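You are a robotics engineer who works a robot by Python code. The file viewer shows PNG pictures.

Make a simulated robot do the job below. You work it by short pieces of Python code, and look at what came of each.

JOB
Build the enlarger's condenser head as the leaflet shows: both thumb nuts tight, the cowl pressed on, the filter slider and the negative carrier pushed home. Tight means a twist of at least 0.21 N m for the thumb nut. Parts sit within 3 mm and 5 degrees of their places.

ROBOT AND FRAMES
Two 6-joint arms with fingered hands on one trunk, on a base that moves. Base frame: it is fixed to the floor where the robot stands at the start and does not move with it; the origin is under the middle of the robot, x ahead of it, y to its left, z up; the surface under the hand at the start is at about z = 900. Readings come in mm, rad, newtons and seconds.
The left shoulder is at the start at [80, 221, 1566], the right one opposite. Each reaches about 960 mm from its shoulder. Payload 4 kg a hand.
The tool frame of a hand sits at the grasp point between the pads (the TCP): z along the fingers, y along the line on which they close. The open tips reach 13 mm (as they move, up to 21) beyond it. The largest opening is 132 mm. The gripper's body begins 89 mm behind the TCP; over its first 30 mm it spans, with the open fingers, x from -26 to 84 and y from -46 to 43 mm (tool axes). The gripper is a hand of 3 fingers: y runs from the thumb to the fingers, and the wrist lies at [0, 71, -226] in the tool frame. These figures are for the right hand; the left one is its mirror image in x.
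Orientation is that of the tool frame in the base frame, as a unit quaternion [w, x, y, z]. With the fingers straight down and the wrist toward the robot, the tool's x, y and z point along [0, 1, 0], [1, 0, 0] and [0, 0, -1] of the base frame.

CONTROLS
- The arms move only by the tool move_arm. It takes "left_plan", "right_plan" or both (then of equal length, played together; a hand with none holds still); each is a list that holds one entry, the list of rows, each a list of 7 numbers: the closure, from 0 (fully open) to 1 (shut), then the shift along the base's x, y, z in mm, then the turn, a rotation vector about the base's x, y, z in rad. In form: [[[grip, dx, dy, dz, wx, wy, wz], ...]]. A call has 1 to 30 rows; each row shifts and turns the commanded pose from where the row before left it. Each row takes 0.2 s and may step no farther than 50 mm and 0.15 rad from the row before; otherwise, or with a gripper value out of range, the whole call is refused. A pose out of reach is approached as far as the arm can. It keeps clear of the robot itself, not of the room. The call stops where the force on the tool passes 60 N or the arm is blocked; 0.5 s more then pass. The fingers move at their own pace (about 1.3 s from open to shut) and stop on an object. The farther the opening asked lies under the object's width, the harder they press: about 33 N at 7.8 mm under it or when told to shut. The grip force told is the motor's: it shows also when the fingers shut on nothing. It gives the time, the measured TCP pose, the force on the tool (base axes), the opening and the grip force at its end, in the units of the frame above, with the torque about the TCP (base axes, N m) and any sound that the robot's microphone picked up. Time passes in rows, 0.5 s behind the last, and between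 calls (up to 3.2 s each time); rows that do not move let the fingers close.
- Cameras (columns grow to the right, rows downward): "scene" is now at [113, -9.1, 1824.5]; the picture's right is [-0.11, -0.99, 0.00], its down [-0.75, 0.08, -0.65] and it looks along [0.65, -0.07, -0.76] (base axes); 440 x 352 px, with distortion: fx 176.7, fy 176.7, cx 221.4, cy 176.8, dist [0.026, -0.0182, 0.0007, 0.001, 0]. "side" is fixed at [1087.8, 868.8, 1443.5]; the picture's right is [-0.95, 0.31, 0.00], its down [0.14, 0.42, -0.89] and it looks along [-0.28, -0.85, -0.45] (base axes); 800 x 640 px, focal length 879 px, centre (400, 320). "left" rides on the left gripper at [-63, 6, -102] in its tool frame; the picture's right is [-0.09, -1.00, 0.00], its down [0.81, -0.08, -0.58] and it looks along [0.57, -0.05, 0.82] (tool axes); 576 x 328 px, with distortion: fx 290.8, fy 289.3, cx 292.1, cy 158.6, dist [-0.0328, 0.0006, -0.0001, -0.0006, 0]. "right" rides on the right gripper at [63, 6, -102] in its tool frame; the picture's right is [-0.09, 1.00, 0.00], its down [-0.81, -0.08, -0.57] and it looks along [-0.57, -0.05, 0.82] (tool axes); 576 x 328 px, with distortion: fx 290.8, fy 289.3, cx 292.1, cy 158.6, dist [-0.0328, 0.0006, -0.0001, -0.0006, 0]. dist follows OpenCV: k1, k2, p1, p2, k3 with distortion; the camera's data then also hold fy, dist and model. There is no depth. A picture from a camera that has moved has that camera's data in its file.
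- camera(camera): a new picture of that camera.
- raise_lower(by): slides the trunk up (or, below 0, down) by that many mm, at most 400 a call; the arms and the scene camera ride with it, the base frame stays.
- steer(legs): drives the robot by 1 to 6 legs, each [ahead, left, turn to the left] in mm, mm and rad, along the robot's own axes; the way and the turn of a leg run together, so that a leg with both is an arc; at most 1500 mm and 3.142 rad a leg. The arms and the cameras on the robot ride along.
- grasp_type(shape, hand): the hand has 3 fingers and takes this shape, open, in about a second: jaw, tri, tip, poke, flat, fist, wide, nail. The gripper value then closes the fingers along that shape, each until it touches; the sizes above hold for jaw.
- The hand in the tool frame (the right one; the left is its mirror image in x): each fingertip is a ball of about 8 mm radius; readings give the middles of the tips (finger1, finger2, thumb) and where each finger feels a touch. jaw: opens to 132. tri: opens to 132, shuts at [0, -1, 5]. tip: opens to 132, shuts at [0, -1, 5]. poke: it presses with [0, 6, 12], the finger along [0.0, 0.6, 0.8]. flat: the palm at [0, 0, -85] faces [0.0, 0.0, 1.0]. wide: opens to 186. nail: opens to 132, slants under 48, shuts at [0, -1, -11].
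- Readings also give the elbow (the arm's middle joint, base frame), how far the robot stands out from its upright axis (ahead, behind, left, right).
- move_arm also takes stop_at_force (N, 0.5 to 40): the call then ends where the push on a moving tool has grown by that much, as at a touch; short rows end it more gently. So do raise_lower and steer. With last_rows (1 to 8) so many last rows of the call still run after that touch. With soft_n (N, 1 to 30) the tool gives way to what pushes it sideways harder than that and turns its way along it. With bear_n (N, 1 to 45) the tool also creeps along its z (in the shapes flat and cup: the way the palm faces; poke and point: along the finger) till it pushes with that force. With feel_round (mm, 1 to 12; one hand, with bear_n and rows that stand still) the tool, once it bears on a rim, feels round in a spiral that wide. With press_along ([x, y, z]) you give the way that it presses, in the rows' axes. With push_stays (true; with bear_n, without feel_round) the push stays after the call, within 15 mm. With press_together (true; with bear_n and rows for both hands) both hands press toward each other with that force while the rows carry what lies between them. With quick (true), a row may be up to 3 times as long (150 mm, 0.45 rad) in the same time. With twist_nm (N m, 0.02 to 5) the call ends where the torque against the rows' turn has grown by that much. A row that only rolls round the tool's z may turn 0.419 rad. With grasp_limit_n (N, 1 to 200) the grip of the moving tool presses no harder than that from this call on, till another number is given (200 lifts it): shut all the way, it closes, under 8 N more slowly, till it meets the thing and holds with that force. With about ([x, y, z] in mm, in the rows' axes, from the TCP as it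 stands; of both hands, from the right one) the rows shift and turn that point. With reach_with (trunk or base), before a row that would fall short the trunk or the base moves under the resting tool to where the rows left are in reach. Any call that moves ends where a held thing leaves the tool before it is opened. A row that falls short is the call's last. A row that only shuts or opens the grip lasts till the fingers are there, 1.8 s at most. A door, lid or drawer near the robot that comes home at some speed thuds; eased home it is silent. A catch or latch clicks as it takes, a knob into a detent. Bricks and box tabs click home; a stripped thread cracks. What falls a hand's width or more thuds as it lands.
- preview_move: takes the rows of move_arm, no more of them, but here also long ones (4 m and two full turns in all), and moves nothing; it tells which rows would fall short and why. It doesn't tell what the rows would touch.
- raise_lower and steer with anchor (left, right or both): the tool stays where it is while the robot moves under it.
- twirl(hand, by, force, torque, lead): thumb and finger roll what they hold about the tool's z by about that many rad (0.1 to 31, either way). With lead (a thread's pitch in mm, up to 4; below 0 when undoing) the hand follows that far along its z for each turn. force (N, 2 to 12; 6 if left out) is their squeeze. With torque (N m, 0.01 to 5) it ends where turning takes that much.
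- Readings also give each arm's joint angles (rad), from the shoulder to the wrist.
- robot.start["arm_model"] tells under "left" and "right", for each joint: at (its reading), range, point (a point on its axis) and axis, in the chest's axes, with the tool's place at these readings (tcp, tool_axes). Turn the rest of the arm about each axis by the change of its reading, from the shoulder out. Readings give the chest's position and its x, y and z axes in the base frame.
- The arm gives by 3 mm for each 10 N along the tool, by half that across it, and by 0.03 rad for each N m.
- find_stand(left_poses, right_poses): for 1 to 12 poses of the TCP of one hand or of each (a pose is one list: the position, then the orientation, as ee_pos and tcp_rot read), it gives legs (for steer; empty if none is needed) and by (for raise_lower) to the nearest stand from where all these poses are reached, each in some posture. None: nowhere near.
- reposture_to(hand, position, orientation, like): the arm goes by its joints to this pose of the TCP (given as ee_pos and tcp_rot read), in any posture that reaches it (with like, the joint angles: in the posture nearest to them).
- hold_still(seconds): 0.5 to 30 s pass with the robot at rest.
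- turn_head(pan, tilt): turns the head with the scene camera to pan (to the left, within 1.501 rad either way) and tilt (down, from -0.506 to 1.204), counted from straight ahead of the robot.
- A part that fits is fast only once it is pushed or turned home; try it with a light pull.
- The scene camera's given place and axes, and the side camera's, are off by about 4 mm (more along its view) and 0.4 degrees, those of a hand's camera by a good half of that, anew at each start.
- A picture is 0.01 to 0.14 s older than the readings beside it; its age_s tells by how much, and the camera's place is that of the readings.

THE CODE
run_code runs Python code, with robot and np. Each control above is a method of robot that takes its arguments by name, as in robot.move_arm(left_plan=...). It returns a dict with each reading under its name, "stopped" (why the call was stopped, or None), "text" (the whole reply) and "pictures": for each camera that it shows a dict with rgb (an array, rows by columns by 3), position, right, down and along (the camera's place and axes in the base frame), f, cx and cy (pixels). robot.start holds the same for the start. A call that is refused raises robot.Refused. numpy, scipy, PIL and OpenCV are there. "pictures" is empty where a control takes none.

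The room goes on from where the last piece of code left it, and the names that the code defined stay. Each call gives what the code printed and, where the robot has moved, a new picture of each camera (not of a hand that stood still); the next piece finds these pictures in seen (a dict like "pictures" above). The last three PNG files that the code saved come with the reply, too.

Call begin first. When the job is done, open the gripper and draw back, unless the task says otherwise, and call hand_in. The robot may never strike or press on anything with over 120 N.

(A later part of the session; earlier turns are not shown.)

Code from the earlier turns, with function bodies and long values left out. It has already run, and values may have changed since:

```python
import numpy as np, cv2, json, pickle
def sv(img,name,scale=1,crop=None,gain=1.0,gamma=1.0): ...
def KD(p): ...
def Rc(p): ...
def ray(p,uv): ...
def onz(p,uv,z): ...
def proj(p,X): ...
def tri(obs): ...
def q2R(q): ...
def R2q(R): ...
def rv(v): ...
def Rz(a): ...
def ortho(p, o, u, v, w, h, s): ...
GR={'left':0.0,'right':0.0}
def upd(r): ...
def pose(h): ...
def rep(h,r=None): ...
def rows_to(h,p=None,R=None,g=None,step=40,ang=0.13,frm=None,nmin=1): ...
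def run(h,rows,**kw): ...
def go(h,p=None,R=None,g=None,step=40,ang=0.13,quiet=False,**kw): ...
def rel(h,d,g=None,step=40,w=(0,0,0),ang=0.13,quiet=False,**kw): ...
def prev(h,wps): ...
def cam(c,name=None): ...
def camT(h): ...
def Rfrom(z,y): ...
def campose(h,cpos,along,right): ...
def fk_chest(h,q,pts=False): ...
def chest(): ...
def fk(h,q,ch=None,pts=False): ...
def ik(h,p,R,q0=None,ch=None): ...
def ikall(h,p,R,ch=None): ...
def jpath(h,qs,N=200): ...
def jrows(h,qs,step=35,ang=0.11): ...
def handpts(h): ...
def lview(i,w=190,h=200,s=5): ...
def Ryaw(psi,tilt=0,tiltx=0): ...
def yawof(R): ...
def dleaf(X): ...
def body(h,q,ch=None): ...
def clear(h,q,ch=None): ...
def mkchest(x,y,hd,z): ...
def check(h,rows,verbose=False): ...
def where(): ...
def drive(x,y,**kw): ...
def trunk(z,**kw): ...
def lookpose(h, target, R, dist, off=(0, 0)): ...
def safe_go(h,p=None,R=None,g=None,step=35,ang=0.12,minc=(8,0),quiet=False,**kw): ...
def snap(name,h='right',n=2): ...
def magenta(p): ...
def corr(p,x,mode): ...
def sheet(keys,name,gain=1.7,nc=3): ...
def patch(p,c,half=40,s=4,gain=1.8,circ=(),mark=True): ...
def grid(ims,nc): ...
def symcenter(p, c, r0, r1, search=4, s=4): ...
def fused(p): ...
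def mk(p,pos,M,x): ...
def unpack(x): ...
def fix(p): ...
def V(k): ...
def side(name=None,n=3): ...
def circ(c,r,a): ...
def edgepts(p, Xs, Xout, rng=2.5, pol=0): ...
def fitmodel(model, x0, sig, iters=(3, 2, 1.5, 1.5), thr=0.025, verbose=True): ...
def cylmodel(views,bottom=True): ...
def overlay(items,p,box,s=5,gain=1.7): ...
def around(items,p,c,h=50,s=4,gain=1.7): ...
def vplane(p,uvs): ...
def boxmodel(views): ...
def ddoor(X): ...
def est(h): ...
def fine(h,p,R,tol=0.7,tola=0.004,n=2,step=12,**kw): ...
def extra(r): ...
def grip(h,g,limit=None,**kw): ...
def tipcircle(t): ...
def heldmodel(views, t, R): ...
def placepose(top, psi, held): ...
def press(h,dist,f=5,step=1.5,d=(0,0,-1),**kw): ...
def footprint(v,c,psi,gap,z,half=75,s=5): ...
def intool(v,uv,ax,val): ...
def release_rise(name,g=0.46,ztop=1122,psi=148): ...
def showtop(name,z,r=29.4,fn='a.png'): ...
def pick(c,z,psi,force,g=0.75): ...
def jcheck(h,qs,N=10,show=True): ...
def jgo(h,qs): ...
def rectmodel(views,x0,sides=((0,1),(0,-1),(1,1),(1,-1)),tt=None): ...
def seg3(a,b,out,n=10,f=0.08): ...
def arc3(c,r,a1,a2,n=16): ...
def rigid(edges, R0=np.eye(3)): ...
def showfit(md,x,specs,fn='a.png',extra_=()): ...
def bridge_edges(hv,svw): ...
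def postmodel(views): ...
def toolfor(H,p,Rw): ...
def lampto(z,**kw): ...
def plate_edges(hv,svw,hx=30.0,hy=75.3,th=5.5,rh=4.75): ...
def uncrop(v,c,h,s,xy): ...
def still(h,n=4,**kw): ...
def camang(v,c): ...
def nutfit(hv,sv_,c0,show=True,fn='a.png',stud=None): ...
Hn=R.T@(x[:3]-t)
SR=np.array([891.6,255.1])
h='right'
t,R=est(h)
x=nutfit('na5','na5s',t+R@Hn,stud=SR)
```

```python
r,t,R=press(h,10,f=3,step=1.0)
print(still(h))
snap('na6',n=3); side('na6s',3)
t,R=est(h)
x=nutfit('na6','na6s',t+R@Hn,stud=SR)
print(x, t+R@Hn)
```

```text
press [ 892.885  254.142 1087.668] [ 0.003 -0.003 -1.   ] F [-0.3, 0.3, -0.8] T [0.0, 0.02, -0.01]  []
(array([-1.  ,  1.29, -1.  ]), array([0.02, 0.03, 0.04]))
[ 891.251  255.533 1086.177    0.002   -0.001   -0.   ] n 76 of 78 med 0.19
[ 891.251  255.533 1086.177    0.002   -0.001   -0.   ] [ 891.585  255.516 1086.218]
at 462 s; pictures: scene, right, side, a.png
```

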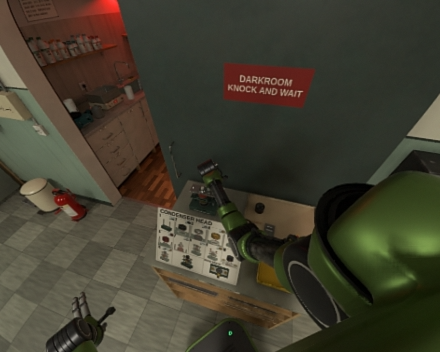

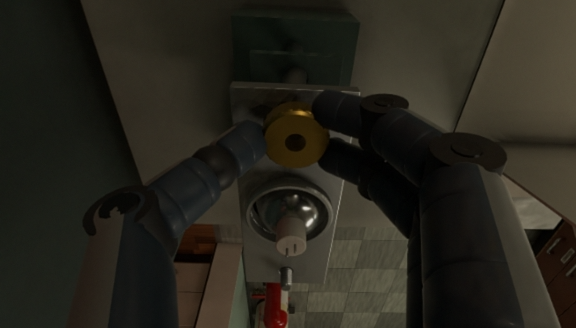

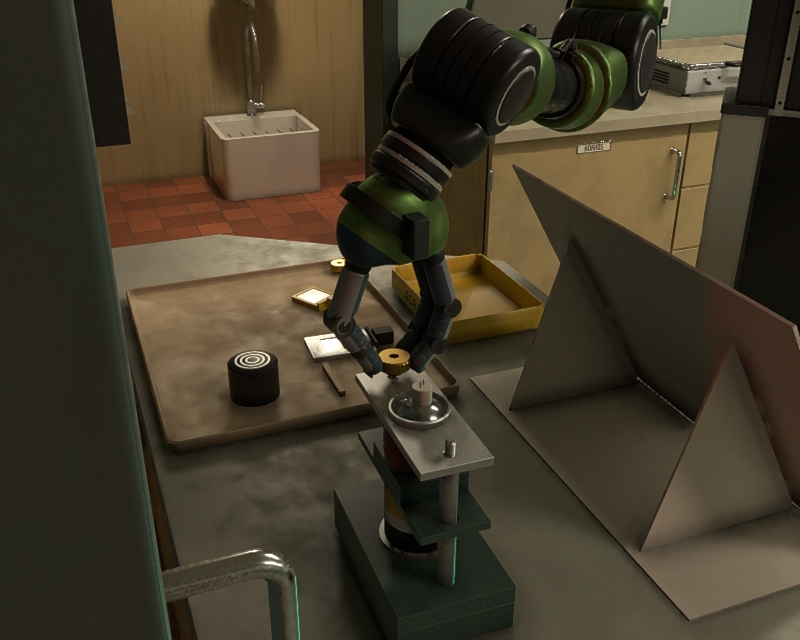

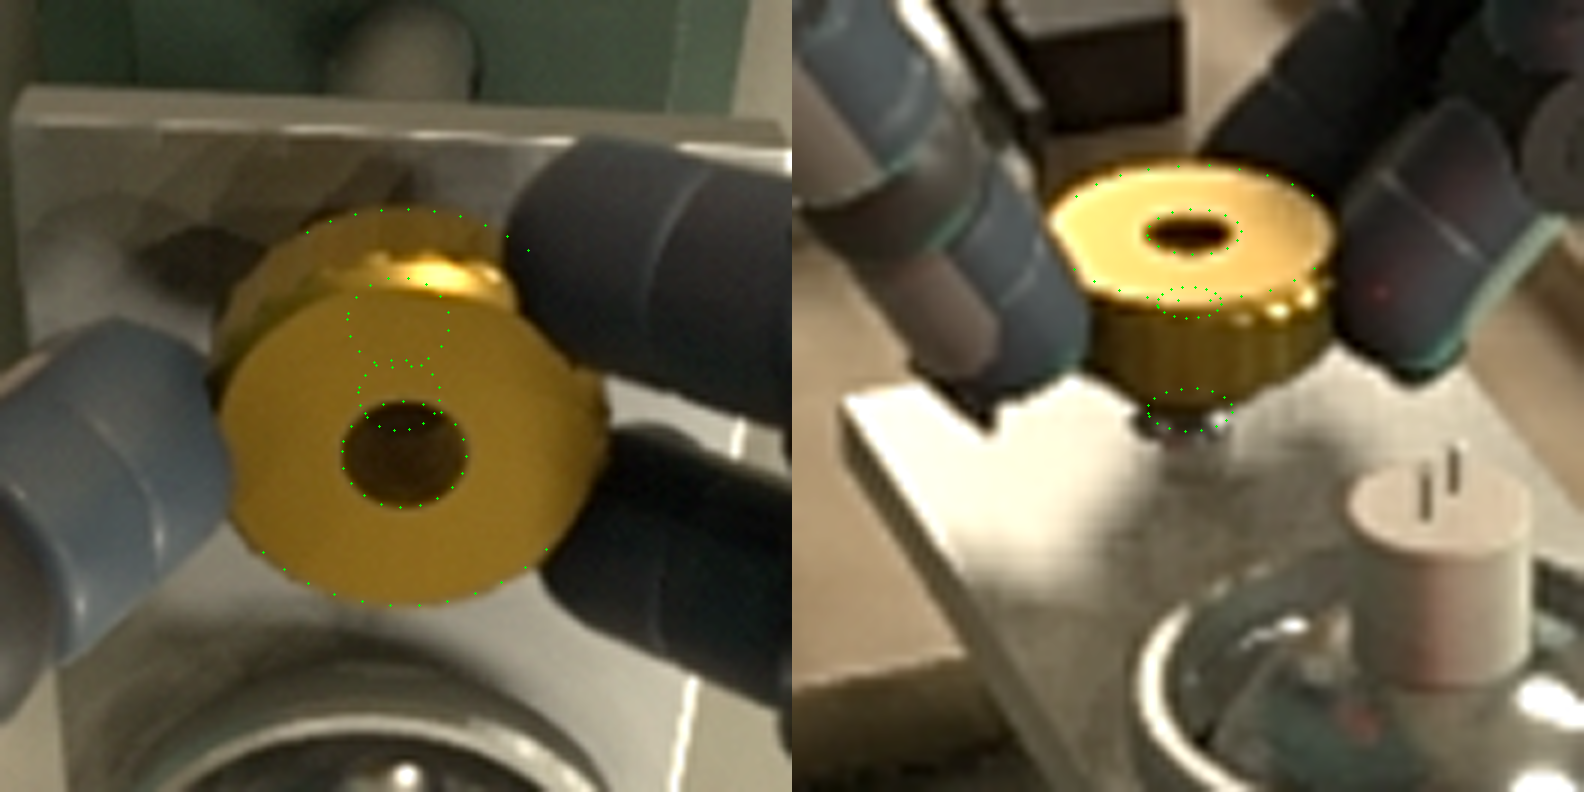

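```python
r,t,R=press(h,4,f=3,step=0.7)
print(still(h))
snap('na7',n=3); side('na7s',3)
t,R=est(h)
x=nutfit('na7','na7s',t+R@Hn,stud=SR)
print(x, t+R@Hn)
print(r['text'])
```

```text
press [ 892.777  254.151 1087.474] [ 0.003 -0.002 -1.   ] F [-0.4, 1.5, 0.9] T [0.02, -0.01, 0.0] stopped in row 6 (right hand): the force []
(array([0.15, 1.52, 0.7 ]), array([-0.02,  0.02,  0.  ]))
[ 891.312  255.506 1086.189    0.       0.      -0.   ] n 77 of 78 med 0.195
[ 891.312  255.506 1086.189    0.       0.      -0.   ] [ 891.443  255.555 1085.91 ]
time_s: 463.9
left_ee_pos: [239.7, 482.7, 1040.0]
left_tcp_rot: [0.091, 0.2, 0.889, 0.401]
left_ft_force: [0.2, -0.2, -0.8]
left_ft_torque: [-0.02, -0.02, 0.0]
left_finger_gap: 131.9
left_grasp_force: 0.0
left_shape: jaw
left_fingertips: [[-12.1, 74.0, 3.8], [11.5, 74.6, 5.4], [-0.5, -74.9, 4.0]]
left_joint angles: [0.257, -0.354, 0.0, 2.093, 0.003, -1.585, -0.014]
left_elbow: [44.8, 56.1, 1221.2]
right_ee_pos: [892.3, 253.2, 1086.9]
right_tcp_rot: [0.0, 0.768, -0.64, 0.002]
right_ft_force: [-0.4, 1.5, 0.9]
right_ft_torque: [0.02, -0.01, 0.0]
right_finger_gap: 19.5
right_grasp_force: 9.9
right_shape: tip
right_fingertips: [[11.9, 17.6, 5.1], [-12.3, 17.1, 5.2], [0.3, -19.5, 4.4]]
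right_touch: [[7.4, 11.8, 4.7], [-9.2, 12.5, 4.7], [0.0, -12.3, 4.4]]
right_joint angles: [0.126, 0.478, 0.0, 1.328, -0.389, -1.215, -2.538]
right_elbow: [571.0, 3.4, 1273.0]
right joints allow a turn about the tool's z of: [1.92, -0.349]
trunk travel left (down, up): [-840.0, 0.0]
robot x, y, heading: [204.0, -59.0, 0.887]
stands out: [735.0, 290.0, 348.0, 406.0]
chest position: [204.0, -57.0, 1586.7]
chest axes: [[0.6329, 0.7743, -0.0022], [-0.7743, 0.6329, 0.0], [0.0014, 0.0017, 1.0]]
head pan, tilt: [-0.552, 0.799]
stopped in row 6 (right hand): the force on the tool changed by as much as was asked; the commanded pose now lies on the row's line, as far along as the tool got
at 465 s; pictures: scene, side, a.png
```

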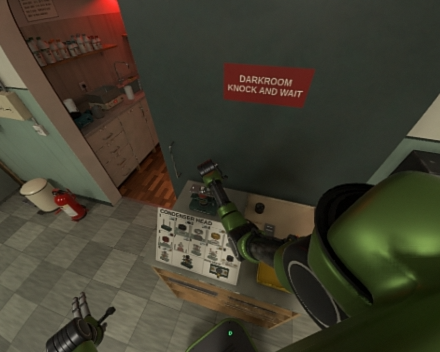

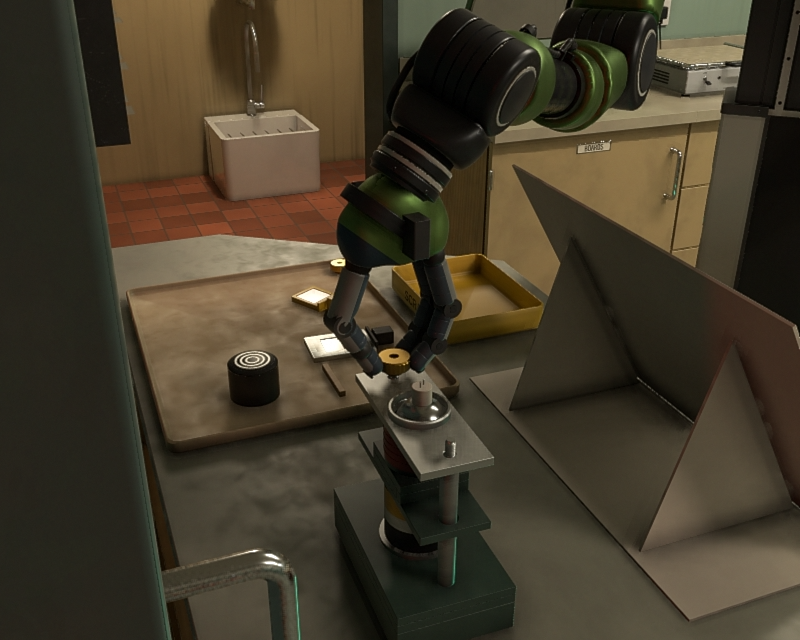

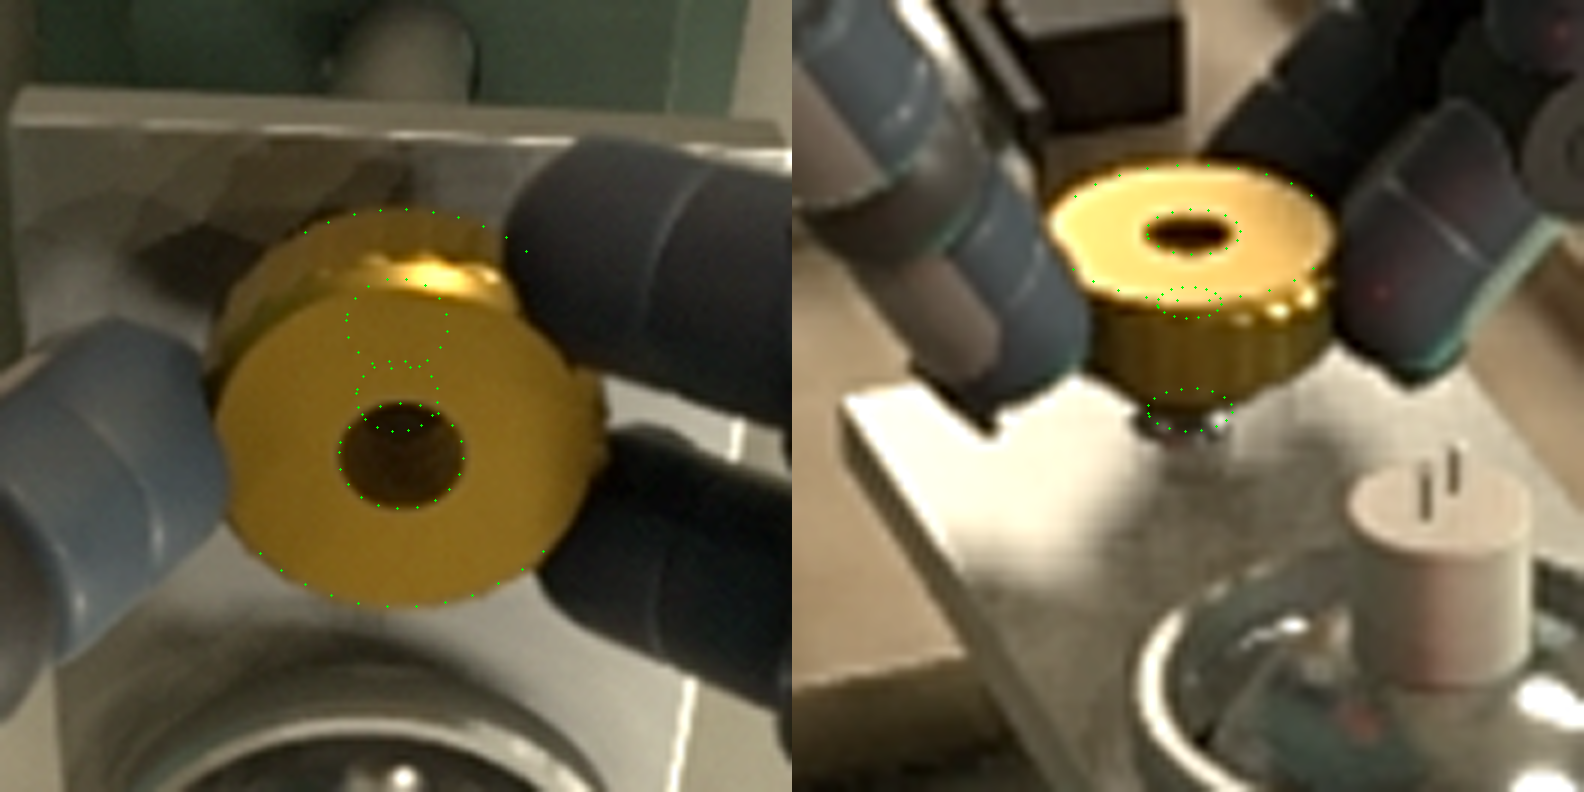

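```python
t,R=est(h)
nc=np.array([891.4,255.4,1086.2])
ab=(nc-t); print(ab)
rows=[[1.0,0,0,0,0,0,-0.1]]*8
print(check(h,rows)[0])
r=run(h,rows,about=[float(ab[0]),float(ab[1]),0.0],bear_n=3,twist_nm=0.3)
rep(h,r); print(extra(r)[-4:])
print(still(h))
snap('na8',n=3); side('na8s',3)
t,R=est(h)
x=nutfit('na8','na8s',t+R@Hn,stud=SR)
print(x, t+R@Hn)
```

```text
[-1.446  1.298 -1.274]
[68, 171, np.float64(0.43), 0]
right t 466.9 pos [ 891.7  253.8 1086.7] z [ 0.006 -0.004 -1.   ] y [-0.812  0.584 -0.007] F [1.9, -0.3, 2.8] T [-0.03, -0.02, 0.02] gap 20.1 gf 10.0 stop None {'right_touch': [[8.0, 12.3, 5.1], [-9.1, 12.0, 4.5], [0.5, -12.9, 4.2]]}
['right_finger_gap: 20.1', 'right_grasp_force: 10.0', 'right_fingertips: [[11.9, 17.6, 5.1], [-12.3, 17.1, 5.2], [0.3, -19.5, 4.4]]', 'right_touch: [[8.0, 12.3, 5.1], [-9.1, 12.0, 4.5], [0.5, -12.9, 4.2]]']
(array([2.55, 0.32, 2.08]), array([0., 0., 0.]))
[ 892.179  255.755 1086.049   -0.002   -0.001    0.   ] n 77 of 78 med 0.2
[ 892.179  255.755 1086.049   -0.002   -0.001    0.   ] [ 892.065  255.659 1085.499]
at 468 s; pictures: scene, right, side, a.png
```

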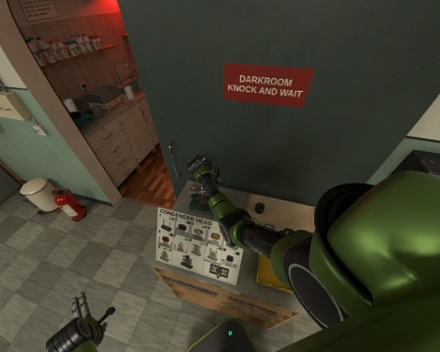

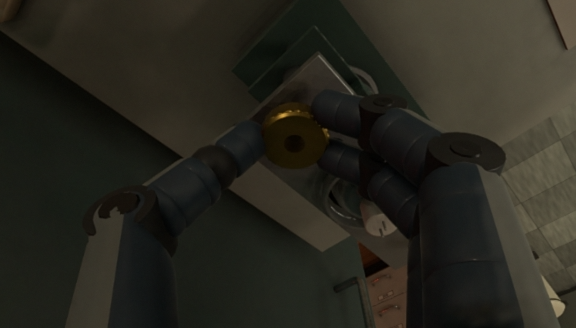

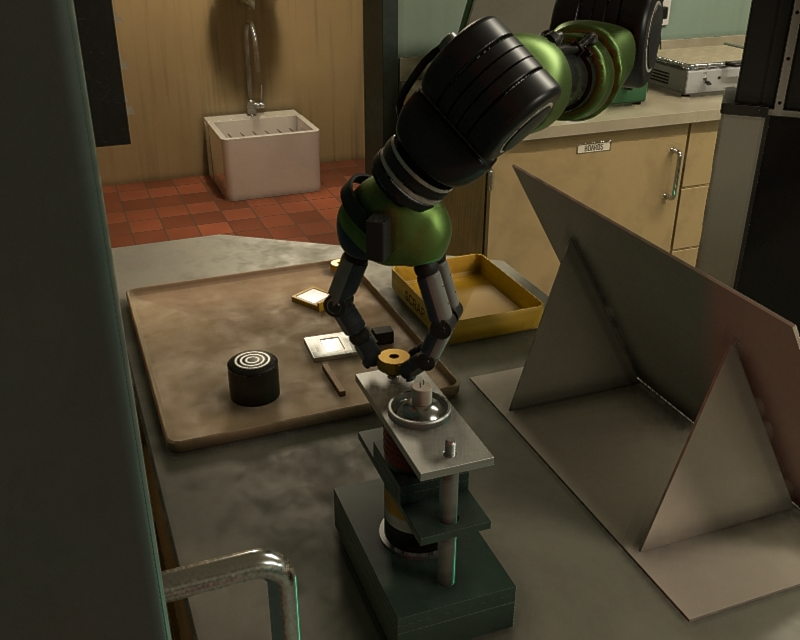

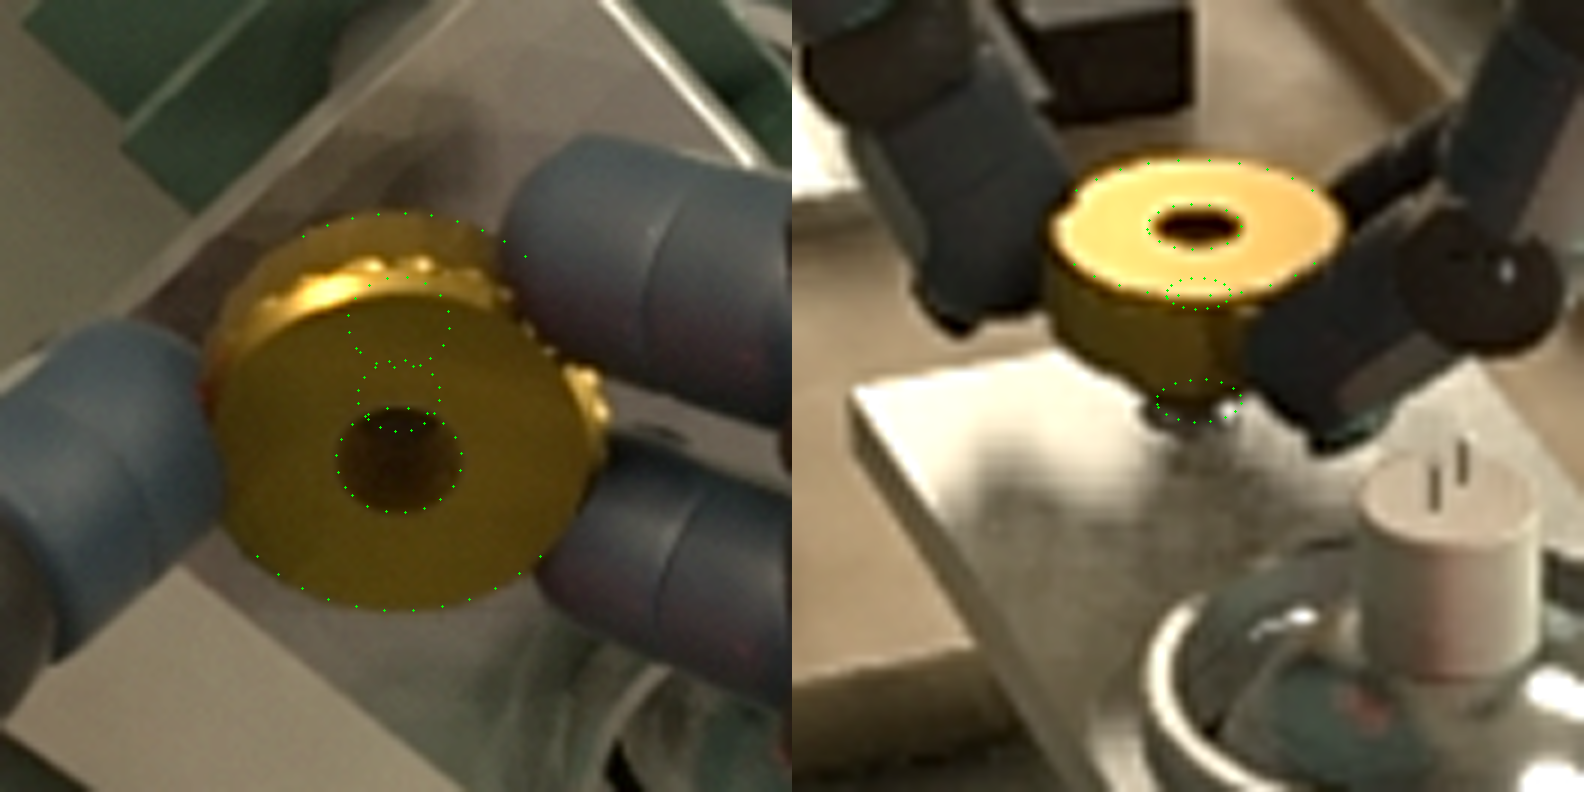

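```python
grip(h,0.73)
R0=Ryaw(184); nc=np.array([891.6,255.3,1087.5])
p=nc-R0@np.array([0,0.8,0])
print(safe_go(h,p,R0,ang=0.12) is not None)
fine(h,p,R0,tol=0.6)
print(est(h))
r=robot.twirl(hand='right',by=6.28,force=6,torque=0.15,lead=1.5); upd(r)
print(r['text'][r['text'].find('right_ee_pos'):])
snap('na9',n=3); side('na9s',3)
t,R=est(h)
x=nutfit('na9','na9s',[891.6,255.3,1084.7],stud=SR)
print(x,t)
```

```text
['right_ft_force: [0.3, -0.9, 0.2]', 'right_mean force: [0.57, 0.2, 0.86]', 'right_ft_torque: [0.03, -0.01, 0.02]', 'right_finger_gap: 35.4', 'right_grasp_force: 0.0', 'right_fingertips: [[11.3, 24.8, 5.3], [-12.0, 26.8, 3.8], [-1.0, -27.7, 3.3]]']
right t 471.1 pos [ 892.2  254.4 1087. ] z [ 0.003  0.    -1.   ] y [-0.998 -0.065 -0.003] F [0.0, 0.2, 0.1] T [-0.01, 0.01, 0.03] gap 36.0 gf 0.1 stop None {}
True
fine [ 893.153  255.179 1087.686] err [ 0.755 -0.177  0.186] ang mrad [-2.661  7.403 -5.018] F [-0.4, 0.2, -0.8]
(array([ 893.153,  255.179, 1087.686]), array([[ 0.065, -0.998, -0.007],
       [-0.998, -0.065, -0.003],
       [ 0.002,  0.008, -1.   ]]))
right_ee_pos: [893.0, 253.4, 1086.6]
right_tcp_rot: [-0.003, -0.295, 0.956, -0.002]
right_ft_force: [0.0, -0.2, 0.0]
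right_mean force: [-0.47, -0.11, -0.42]
right_ft_torque: [-0.02, -0.04, -0.01]
right_finger_gap: 29.3
right_grasp_force: 0.1
right_shape: tip
right_fingertips: [[12.5, 23.3, 4.3], [-12.0, 23.3, 4.2], [0.3, -23.5, 4.1]]
right_joint angles: [0.077, 0.721, 0.0, 0.911, -0.695, -1.754, -1.45]
right_elbow: [612.0, 62.5, 1331.4]
trunk travel left (down, up): [-840.0, 0.0]
robot x, y, heading: [204.0, -59.0, 0.887]
stands out: [750.0, 290.0, 348.0, 403.0]
chest position: [204.3, -56.9, 1586.7]
chest axes: [[0.6329, 0.7742, -0.0023], [-0.7742, 0.6329, 0.0002], [0.0016, 0.0017, 1.0]]
head pan, tilt: [-0.552, 0.799]
fingers rolled: 6.283
strokes: 6
[ 892.603  254.879 1084.619    0.005   -0.      -0.   ] n 71 of 78 med 0.225
[ 892.603  254.879 1084.619    0.005   -0.      -0.   ] [ 892.422  253.073 1085.654]
at 518 s; pictures: scene, right, side, a.png
```

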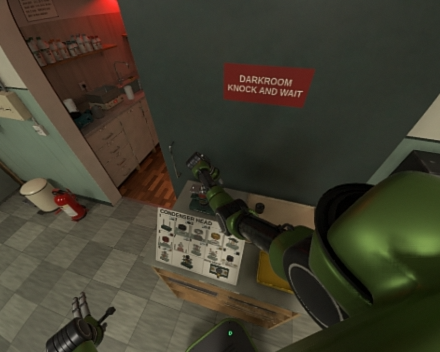

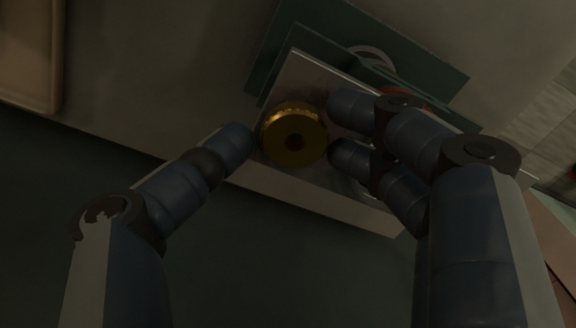

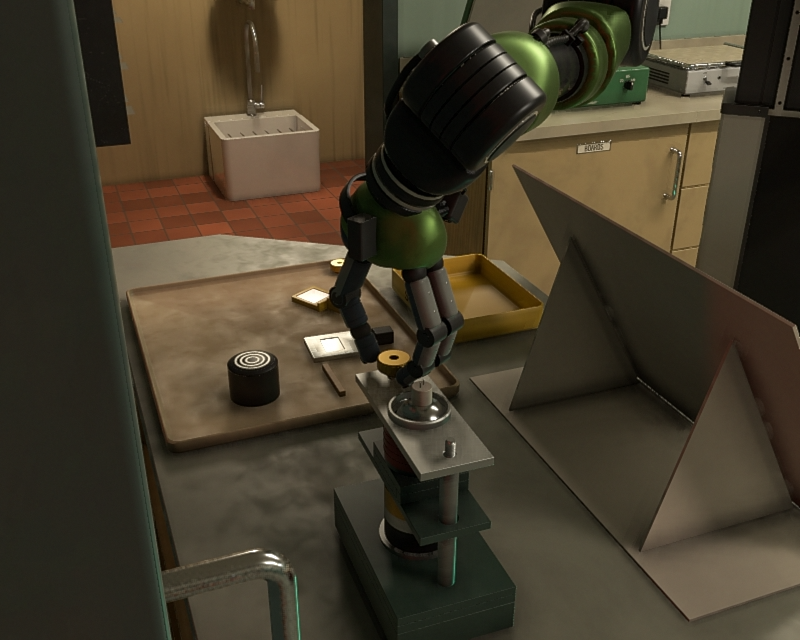

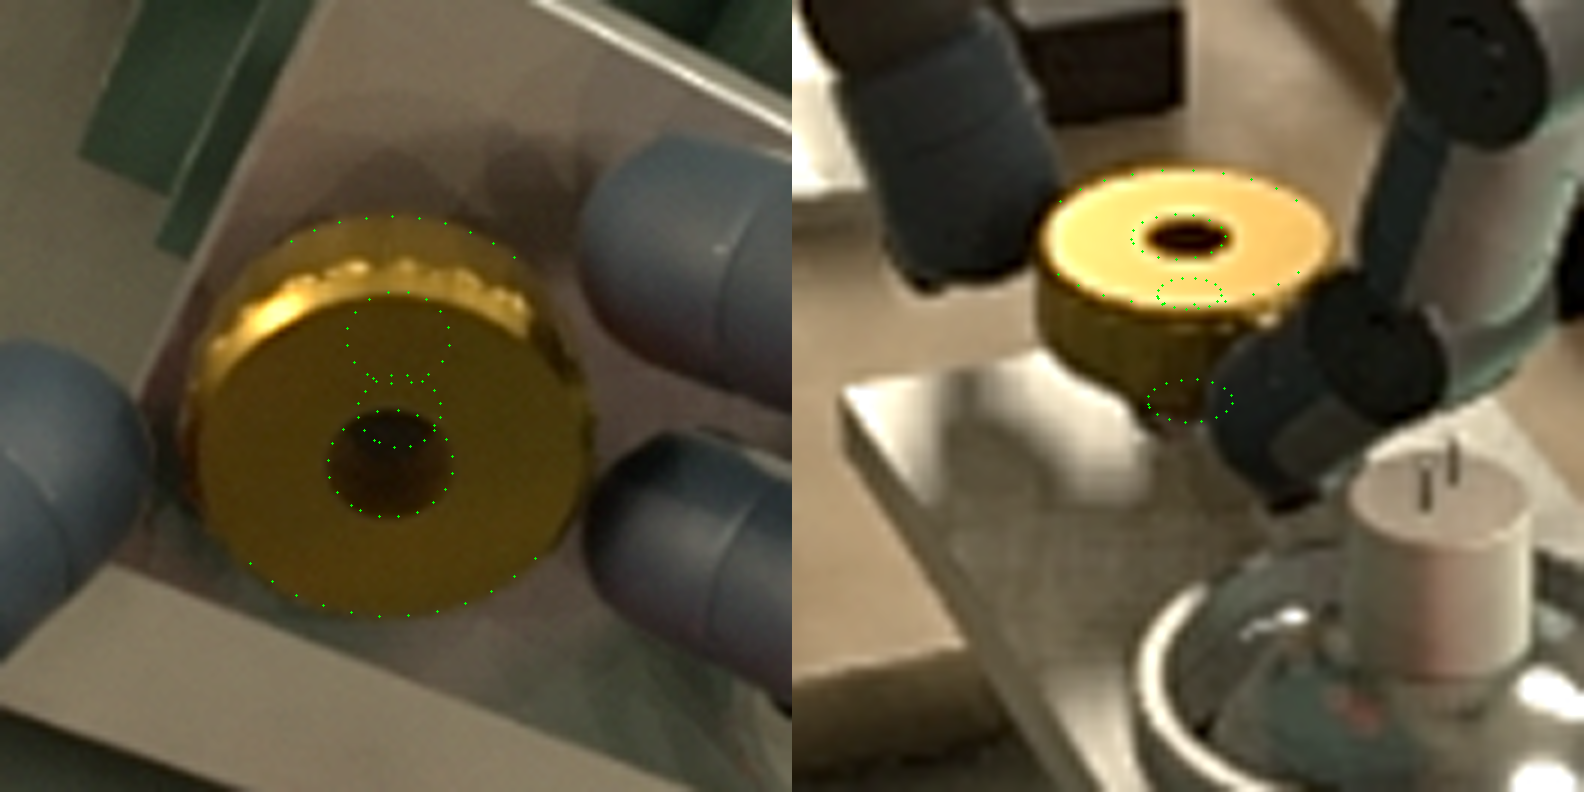

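```python
print(GR)
GR['right']=0.73
grip(h,0.73)
R0=Ryaw(203); nc=np.array([891.6,255.2,1086.3])
p=nc-R0@np.array([0,1.2,0])
print(safe_go(h,p,R0,ang=0.14) is not None)
fine(h,p,R0,tol=0.6)
print(est(h))
r=robot.twirl(hand='right',by=15.7,force=6,torque=0.12,lead=1.5); upd(r)
print(r['text'][r['text'].find('right_ee_pos'):])
snap('na10',n=3); side('na10s',3)
t,R=est(h)
x=nutfit('na10','na10s',[891.6,255.3,1081.7],stud=SR)
print(x,t)
```

```text
{'left': 0.0, 'right': 0.73}
['right_ft_force: [-0.8, 0.2, 0.3]', 'right_mean force: [0.04, 0.1, 0.05]', 'right_ft_torque: [0.0, 0.01, 0.0]', 'right_finger_gap: 34.6', 'right_grasp_force: 0.1', 'right_fingertips: [[12.8, 26.2, 5.4], [-11.9, 25.4, 6.1], [-0.3, -26.6, 3.8]]']
right t 521.3 pos [ 893.2  254.9 1085.1] z [ 0.006  0.001 -1.   ] y [-0.92  -0.392 -0.006] F [0.9, 0.2, 0.5] T [0.0, -0.02, 0.02] gap 34.6 gf 0.0 stop None {}
True
fine [ 892.296  255.193 1086.681] err [-0.408 -0.476  0.381] ang mrad [-2.589 -3.607 -1.747] F [-0.6, -0.5, 0.5]
(array([ 892.296,  255.193, 1086.681]), array([[ 0.389, -0.921,  0.004],
       [-0.921, -0.389, -0.003],
       [ 0.004, -0.002, -1.   ]]))
right_ee_pos: [891.7, 254.7, 1084.9]
right_tcp_rot: [0.005, -0.115, 0.993, -0.007]
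right_ft_force: [0.6, -0.3, 0.4]
right_mean force: [-0.28, -0.26, -0.06]
right_ft_torque: [0.0, 0.0, -0.01]
right_finger_gap: 28.7
right_grasp_force: 0.1
right_shape: tip
right_fingertips: [[12.0, 23.6, 5.5], [-12.0, 22.8, 5.0], [-0.4, -22.9, 3.6]]
right_joint angles: [0.084, 0.831, 0.0, 0.698, -0.623, -1.892, -1.087]
right_elbow: [632.9, 80.4, 1362.2]
trunk travel left (down, up): [-840.0, 0.0]
robot x, y, heading: [204.0, -59.0, 0.887]
stands out: [776.0, 290.0, 348.0, 393.0]
chest position: [204.4, -56.9, 1586.7]
chest axes: [[0.6329, 0.7742, -0.0024], [-0.7742, 0.6329, 0.0002], [0.0017, 0.0017, 1.0]]
head pan, tilt: [-0.552, 0.799]
fingers rolled: 9.076
strokes: 9
[ 893.093  254.414 1083.203    0.035   -0.01    -0.   ] n 62 of 78 med 0.19
[ 893.093  254.414 1083.203    0.035   -0.01    -0.   ] [ 891.798  254.558 1084.035]
at 583 s; pictures: scene, right, side, a.png
```

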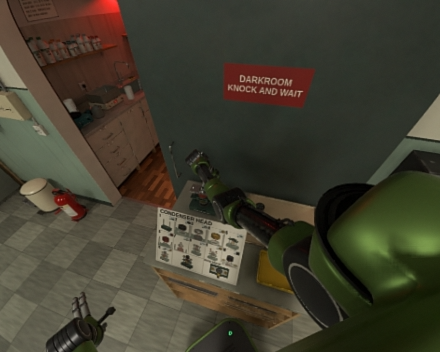

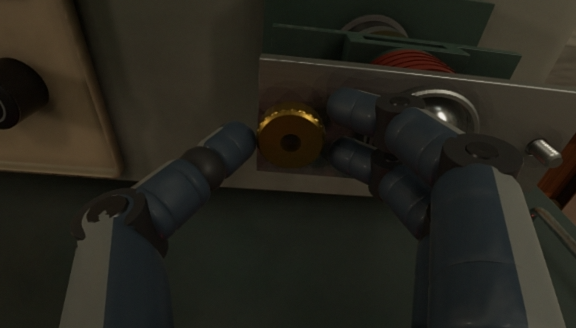

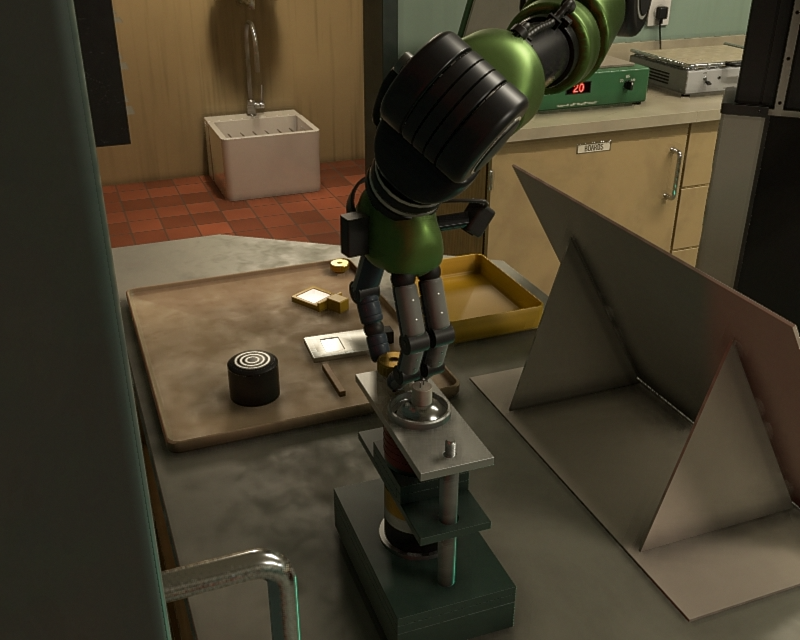

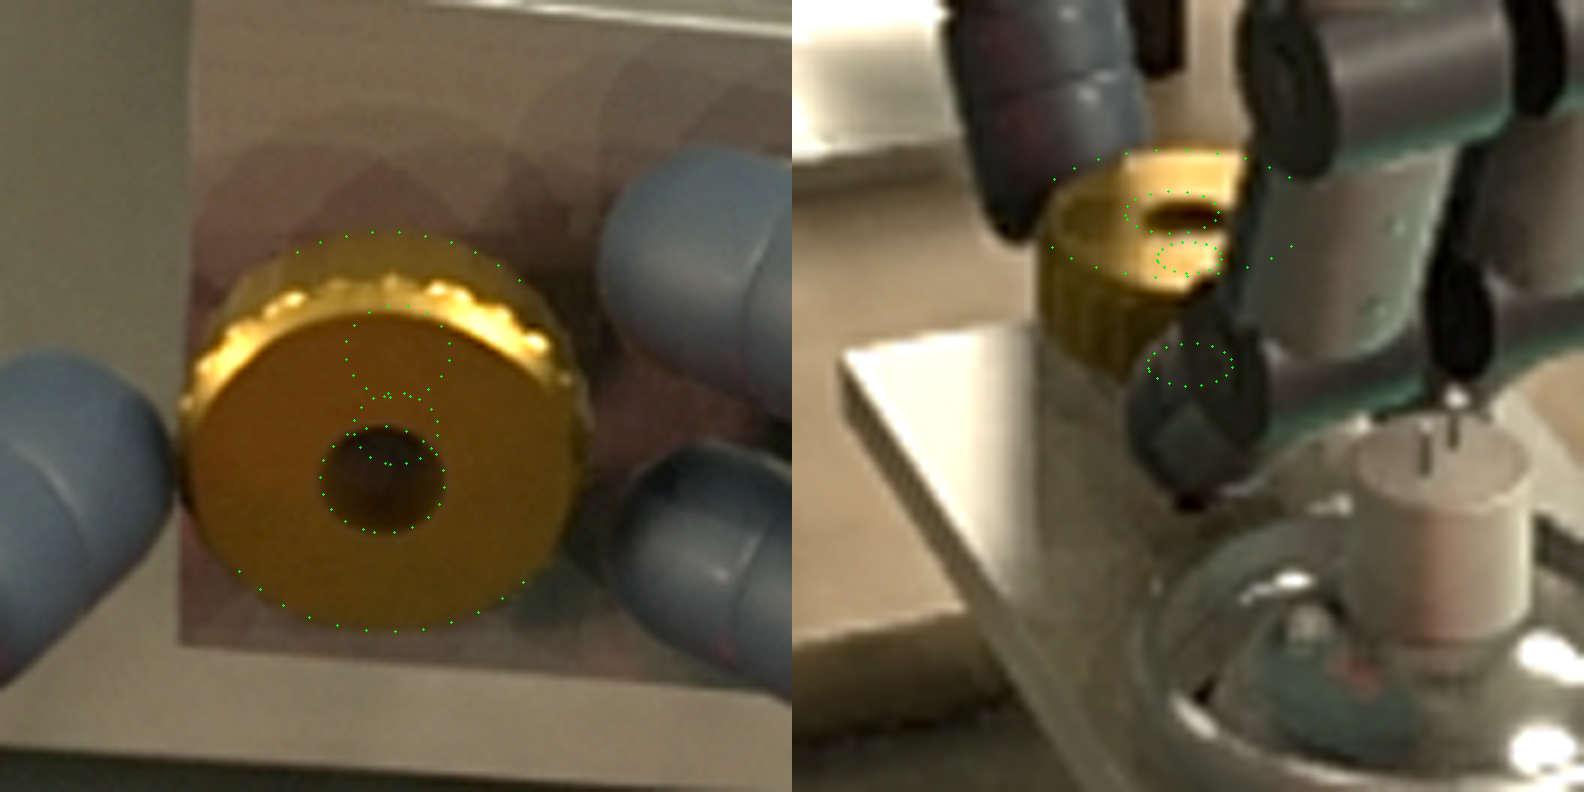

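```python
print(r['stopped']); print(r['text'][:300]); print([k for k in r.keys()])
grip(h,0.73)
R0=Ryaw(185); nc=np.array([891.6,255.2,1085.0])
p=nc-R0@np.array([0,1.2,0])
print(safe_go(h,p,R0,ang=0.14) is not None)
fine(h,p,R0,tol=0.6)
snap('na11',n=3); side('na11s',3)
t,R=est(h)
x=nutfit('na11','na11s',[891.6,255.3,1082.4],stud=SR)
print(x,t)
```

```text
None
time_s: 583.0
left_ee_pos: [239.8, 482.4, 1040.2]
left_tcp_rot: [0.092, 0.2, 0.889, 0.402]
left_ft_force: [0.4, -0.1, 0.8]
left_mean force: [-0.01, -0.14, -0.03]
left_ft_torque: [-0.01, 0.03, -0.02]
left_finger_gap: 131.9
left_grasp_force: 0.0
left_shape: jaw
left_fingertips: [[-12.1, 74.0, 3.8], [1
['stopped', 'text', 'time_s', 'left_ee_pos', 'left_tcp_rot', 'left_ft_force', 'left_mean force', 'left_ft_torque', 'left_finger_gap', 'left_grasp_force', 'left_shape', 'left_fingertips', 'left_joint angles', 'left_elbow', 'right_ee_pos', 'right_tcp_rot', 'right_ft_force', 'right_mean force', 'right_ft_torque', 'right_finger_gap', 'right_grasp_force', 'right_shape', 'right_fingertips', 'right_joint angles', 'right_elbow', 'trunk travel left (down, up)', 'robot x, y, heading', 'stands out', 'chest position', 'chest axes', 'head pan, tilt', 'fingers rolled', 'strokes', 'pictures']
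['right_ft_force: [0.8, -0.3, -0.2]', 'right_mean force: [-0.01, -0.09, 0.1]', 'right_ft_torque: [0.01, -0.01, 0.0]', 'right_finger_gap: 34.7', 'right_grasp_force: 0.1', 'right_fingertips: [[11.2, 25.8, 5.3], [-12.6, 26.1, 5.2], [0.5, -26.8, 5.2]]']
right t 586.7 pos [ 892.5  256.5 1084.9] z [-0.001  0.001 -1.   ] y [-0.996 -0.088  0.001] F [0.8, -0.3, 0.1] T [0.01, -0.02, 0.02] gap 34.7 gf 0.1 stop None {}
True
fine [ 892.116  254.828 1084.167] err [-0.679 -0.477 -0.833] ang mrad [ 2.359  1.125 -3.357] F [0.0, -0.8, -0.1]
[ 891.239  256.287 1083.334    0.011    0.036    0.   ] n 74 of 78 med 0.3
[ 891.239  256.287 1083.334    0.011    0.036    0.   ] [ 892.116  254.828 1084.167]
at 588 s; pictures: scene, right, side, a.png
```

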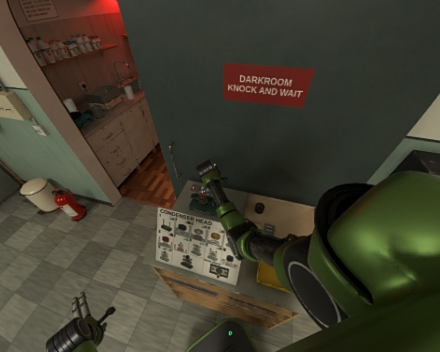

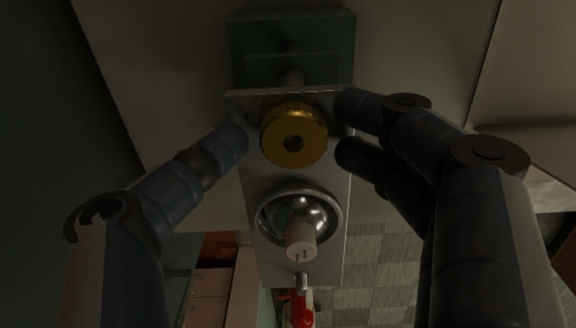

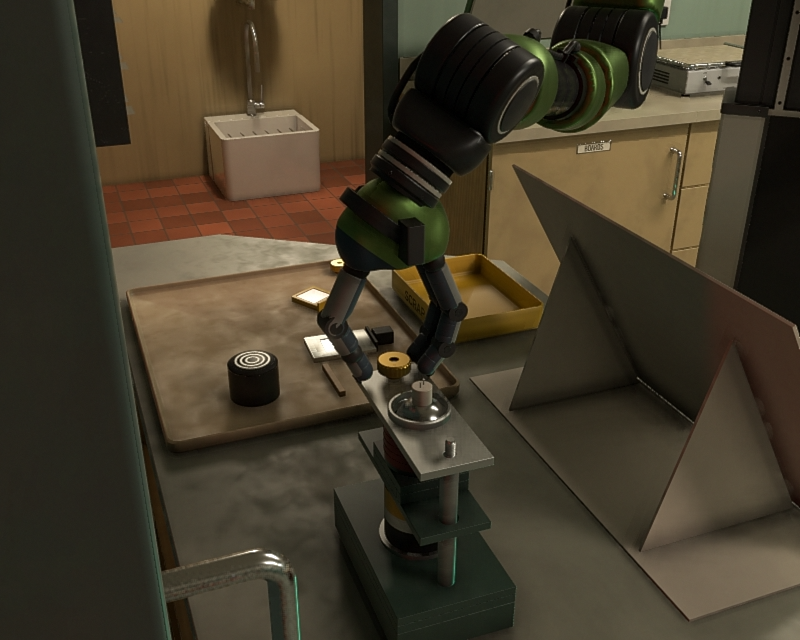

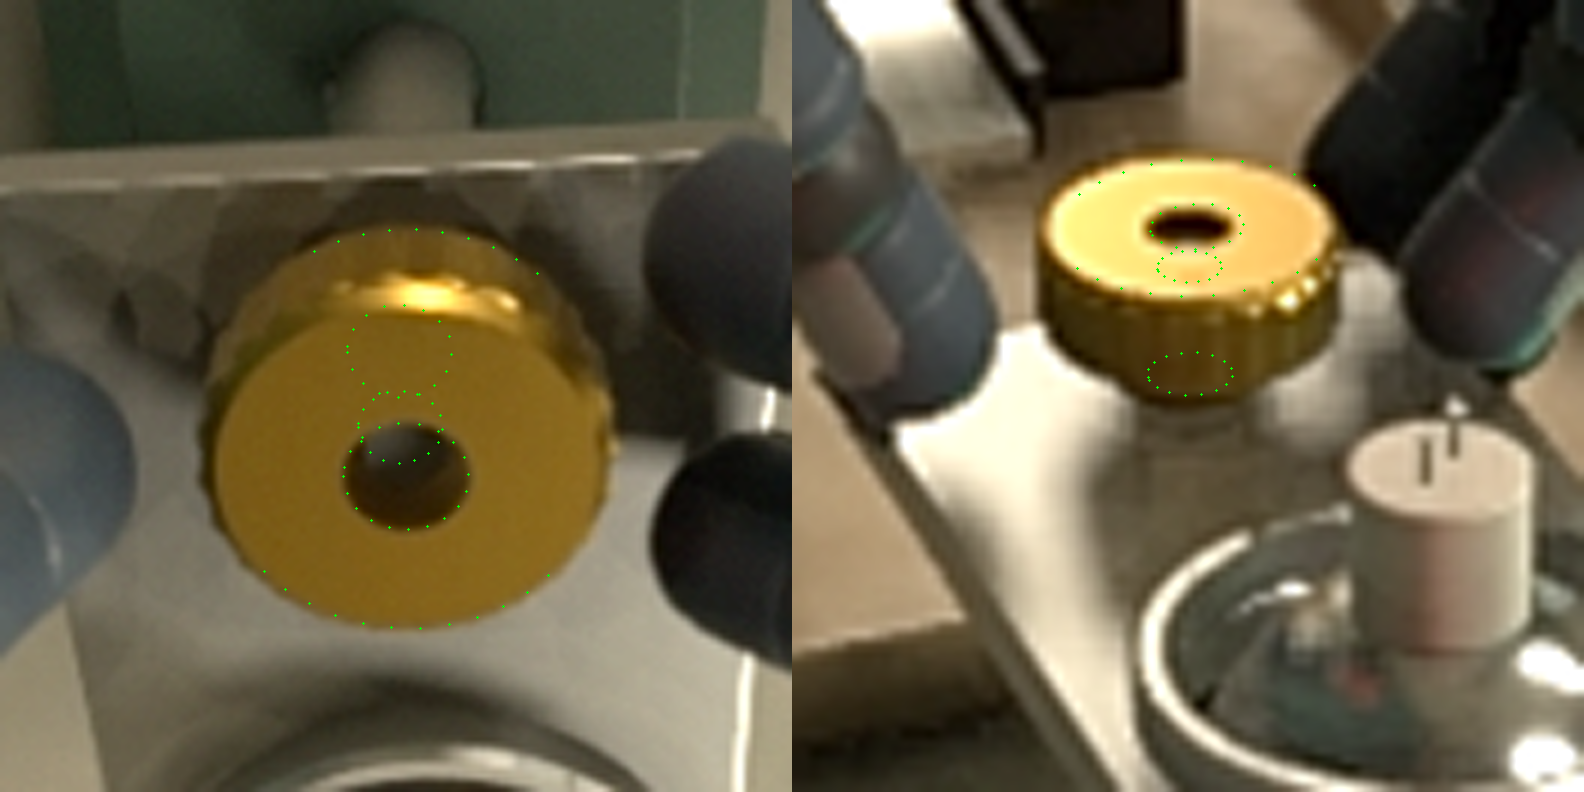

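```python
def stroke(c,z,psi0,ang,force,tw,step=0.1,pitch=1.5,off=(0,1.8),gopen=0.73,show=True):
    if GR[h]>gopen+0.01:
        run(h,[[gopen,0,0,0,0,0,0]]*2); GR[h]=gopen
    R0=Ryaw(psi0); p=np.array([c[0],c[1],z])-R0@np.array([off[0],off[1],0])
    if safe_go(h,p,R0,ang=0.14,quiet=True) is None: raise Exception('blocked')
    t,R=est(h)
    if np.linalg.norm(t-p)>1.0: fine(h,p,R0,tol=0.9,n=1)
    r=run(h,[[1.0,0,0,0,0,0,0]]*3,grasp_limit_n=force); GR[h]=1.0
    f0,T0=still(h); t,R=est(h)
    ab=R@np.array([off[0],off[1],0]); n=int(round(ang/step))
    r=run(h,[[1.0,0,0,-pitch*step/6.283,0,0,-step]]*n,about=[float(ab[0]),float(ab[1]),0.0],twist_nm=tw)
    t1,R1=est(h); dpsi=np.degrees(np.arctan2(R1[1,1],R1[0,1]))%360
    Ts=[r[h+'_ft_torque']]
    for i in range(2):
        f,T=still(h); Ts.append(T)
    print('stroke: z',round(t1[2],1),'psi',round(dpsi,1),'F0',f0,'T0',T0,'F',f,'T',np.mean(Ts,0).round(3),[round(float(q[2]),2) for q in Ts],'gf',r[h+'_grasp_force'],(r['stopped'] or '')[:90],[l for l in extra(r) if 'sound' in l or 'hear' in l])
    return r
z=1084.6
for i in range(7):
    r=stroke(SR,z,200,0.9,15,0.12); z-=0.2
    if r['stopped']: break
snap('na12',n=3); side('na12s',3)
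x=nutfit('na12','na12s',[891.6,255.3,1081.8],stud=SR)
```

```text
fine [ 892.452  256.026 1084.241] err [-0.839  0.31  -0.359] ang mrad [ 4.728  1.876 -0.873] F [0.6, -0.7, -1.1]
stroke: z 1083.2 psi 148.6 F0 [ 1.64 -0.01  0.1 ] T0 [-0.02  0.04  0.  ] F [ 2.05 -0.54 -0.06] T [0.    0.01  0.023] [0.02, 0.02, 0.03] gf 14.6  []
fine [ 892.906  254.731 1083.28 ] err [-0.386 -0.985 -1.12 ] ang mrad [ 1.162  3.114 -2.585] F [0.7, 0.1, -0.3]
stroke: z 1083.6 psi 148.3 F0 [1.33 1.91 0.01] T0 [0.01 0.02 0.02] F [2.11 2.37 0.21] T [ 0.023 -0.007  0.037] [0.06, 0.02, 0.03] gf 14.9  []
fine [ 892.788  255.438 1084.295] err [-0.504 -0.278  0.095] ang mrad [ 1.015  5.027 -3.741] F [1.2, 0.3, 0.0]
stroke: z 1085.1 psi 148.5 F0 [ 1.42  1.16 -0.15] T0 [-0.02  0.01 -0.03] F [ 3.64  0.36 -0.04] T [ 0.007 -0.007  0.013] [0.0, 0.02, 0.02] gf 15.2  []
fine [ 894.374  255.569 1085.831] err [ 1.083 -0.146  1.831] ang mrad [-6.118 -1.829 -2.85 ] F [0.1, 0.6, 0.1]
stroke: z 1083.7 psi 148.5 F0 [0.07 0.07 0.13] T0 [-0.01  0.08  0.01] F [3.04 0.45 0.2 ] T [0.037 0.027 0.03 ] [0.0, 0.06, 0.03] gf 14.9  []
fine [ 892.633  256.328 1084.05 ] err [-0.659  0.613  0.25 ] ang mrad [ 5.834  0.188 -1.281] F [0.0, 0.4, 0.1]
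stroke: z 1083.9 psi 148.3 F0 [ 0.13  0.95 -0.02] T0 [0.03 0.02 0.05] F [ 2.66  2.08 -0.12] T [0.013 0.01  0.013] [-0.03, 0.02, 0.05] gf 15.1  []
fine [ 892.885  256.369 1083.411] err [-0.406  0.654 -0.189] ang mrad [ 1.711 -0.67   0.923] F [-0.9, 0.1, 0.4]
stroke: z 1084.4 psi 148.3 F0 [-0.49 -1.16  0.05] T0 [-0.02  0.03 -0.01] F [ 1.7  -0.16 -0.16] T [ 0.013 -0.03   0.043] [0.05, 0.05, 0.03] gf 10.2  []
fine [ 893.077  254.631 1083.065] err [-0.215 -1.084 -0.335] ang mrad [ 3.153 -3.373  3.006] F [-0.1, -0.5, 0.1]
stroke: z 1082.5 psi 148.6 F0 [1.23 2.75 0.05] T0 [0.02 0.02 0.02] F [-1.34  1.18  0.24] T [0.03  0.027 0.023] [0.02, 0.03, 0.02] gf 15.2  []
[ 891.896  255.533 1081.745   -0.008   -0.009    0.   ] n 73 of 78 med 0.23
at 664 s; pictures: scene, right, side, a.png
```

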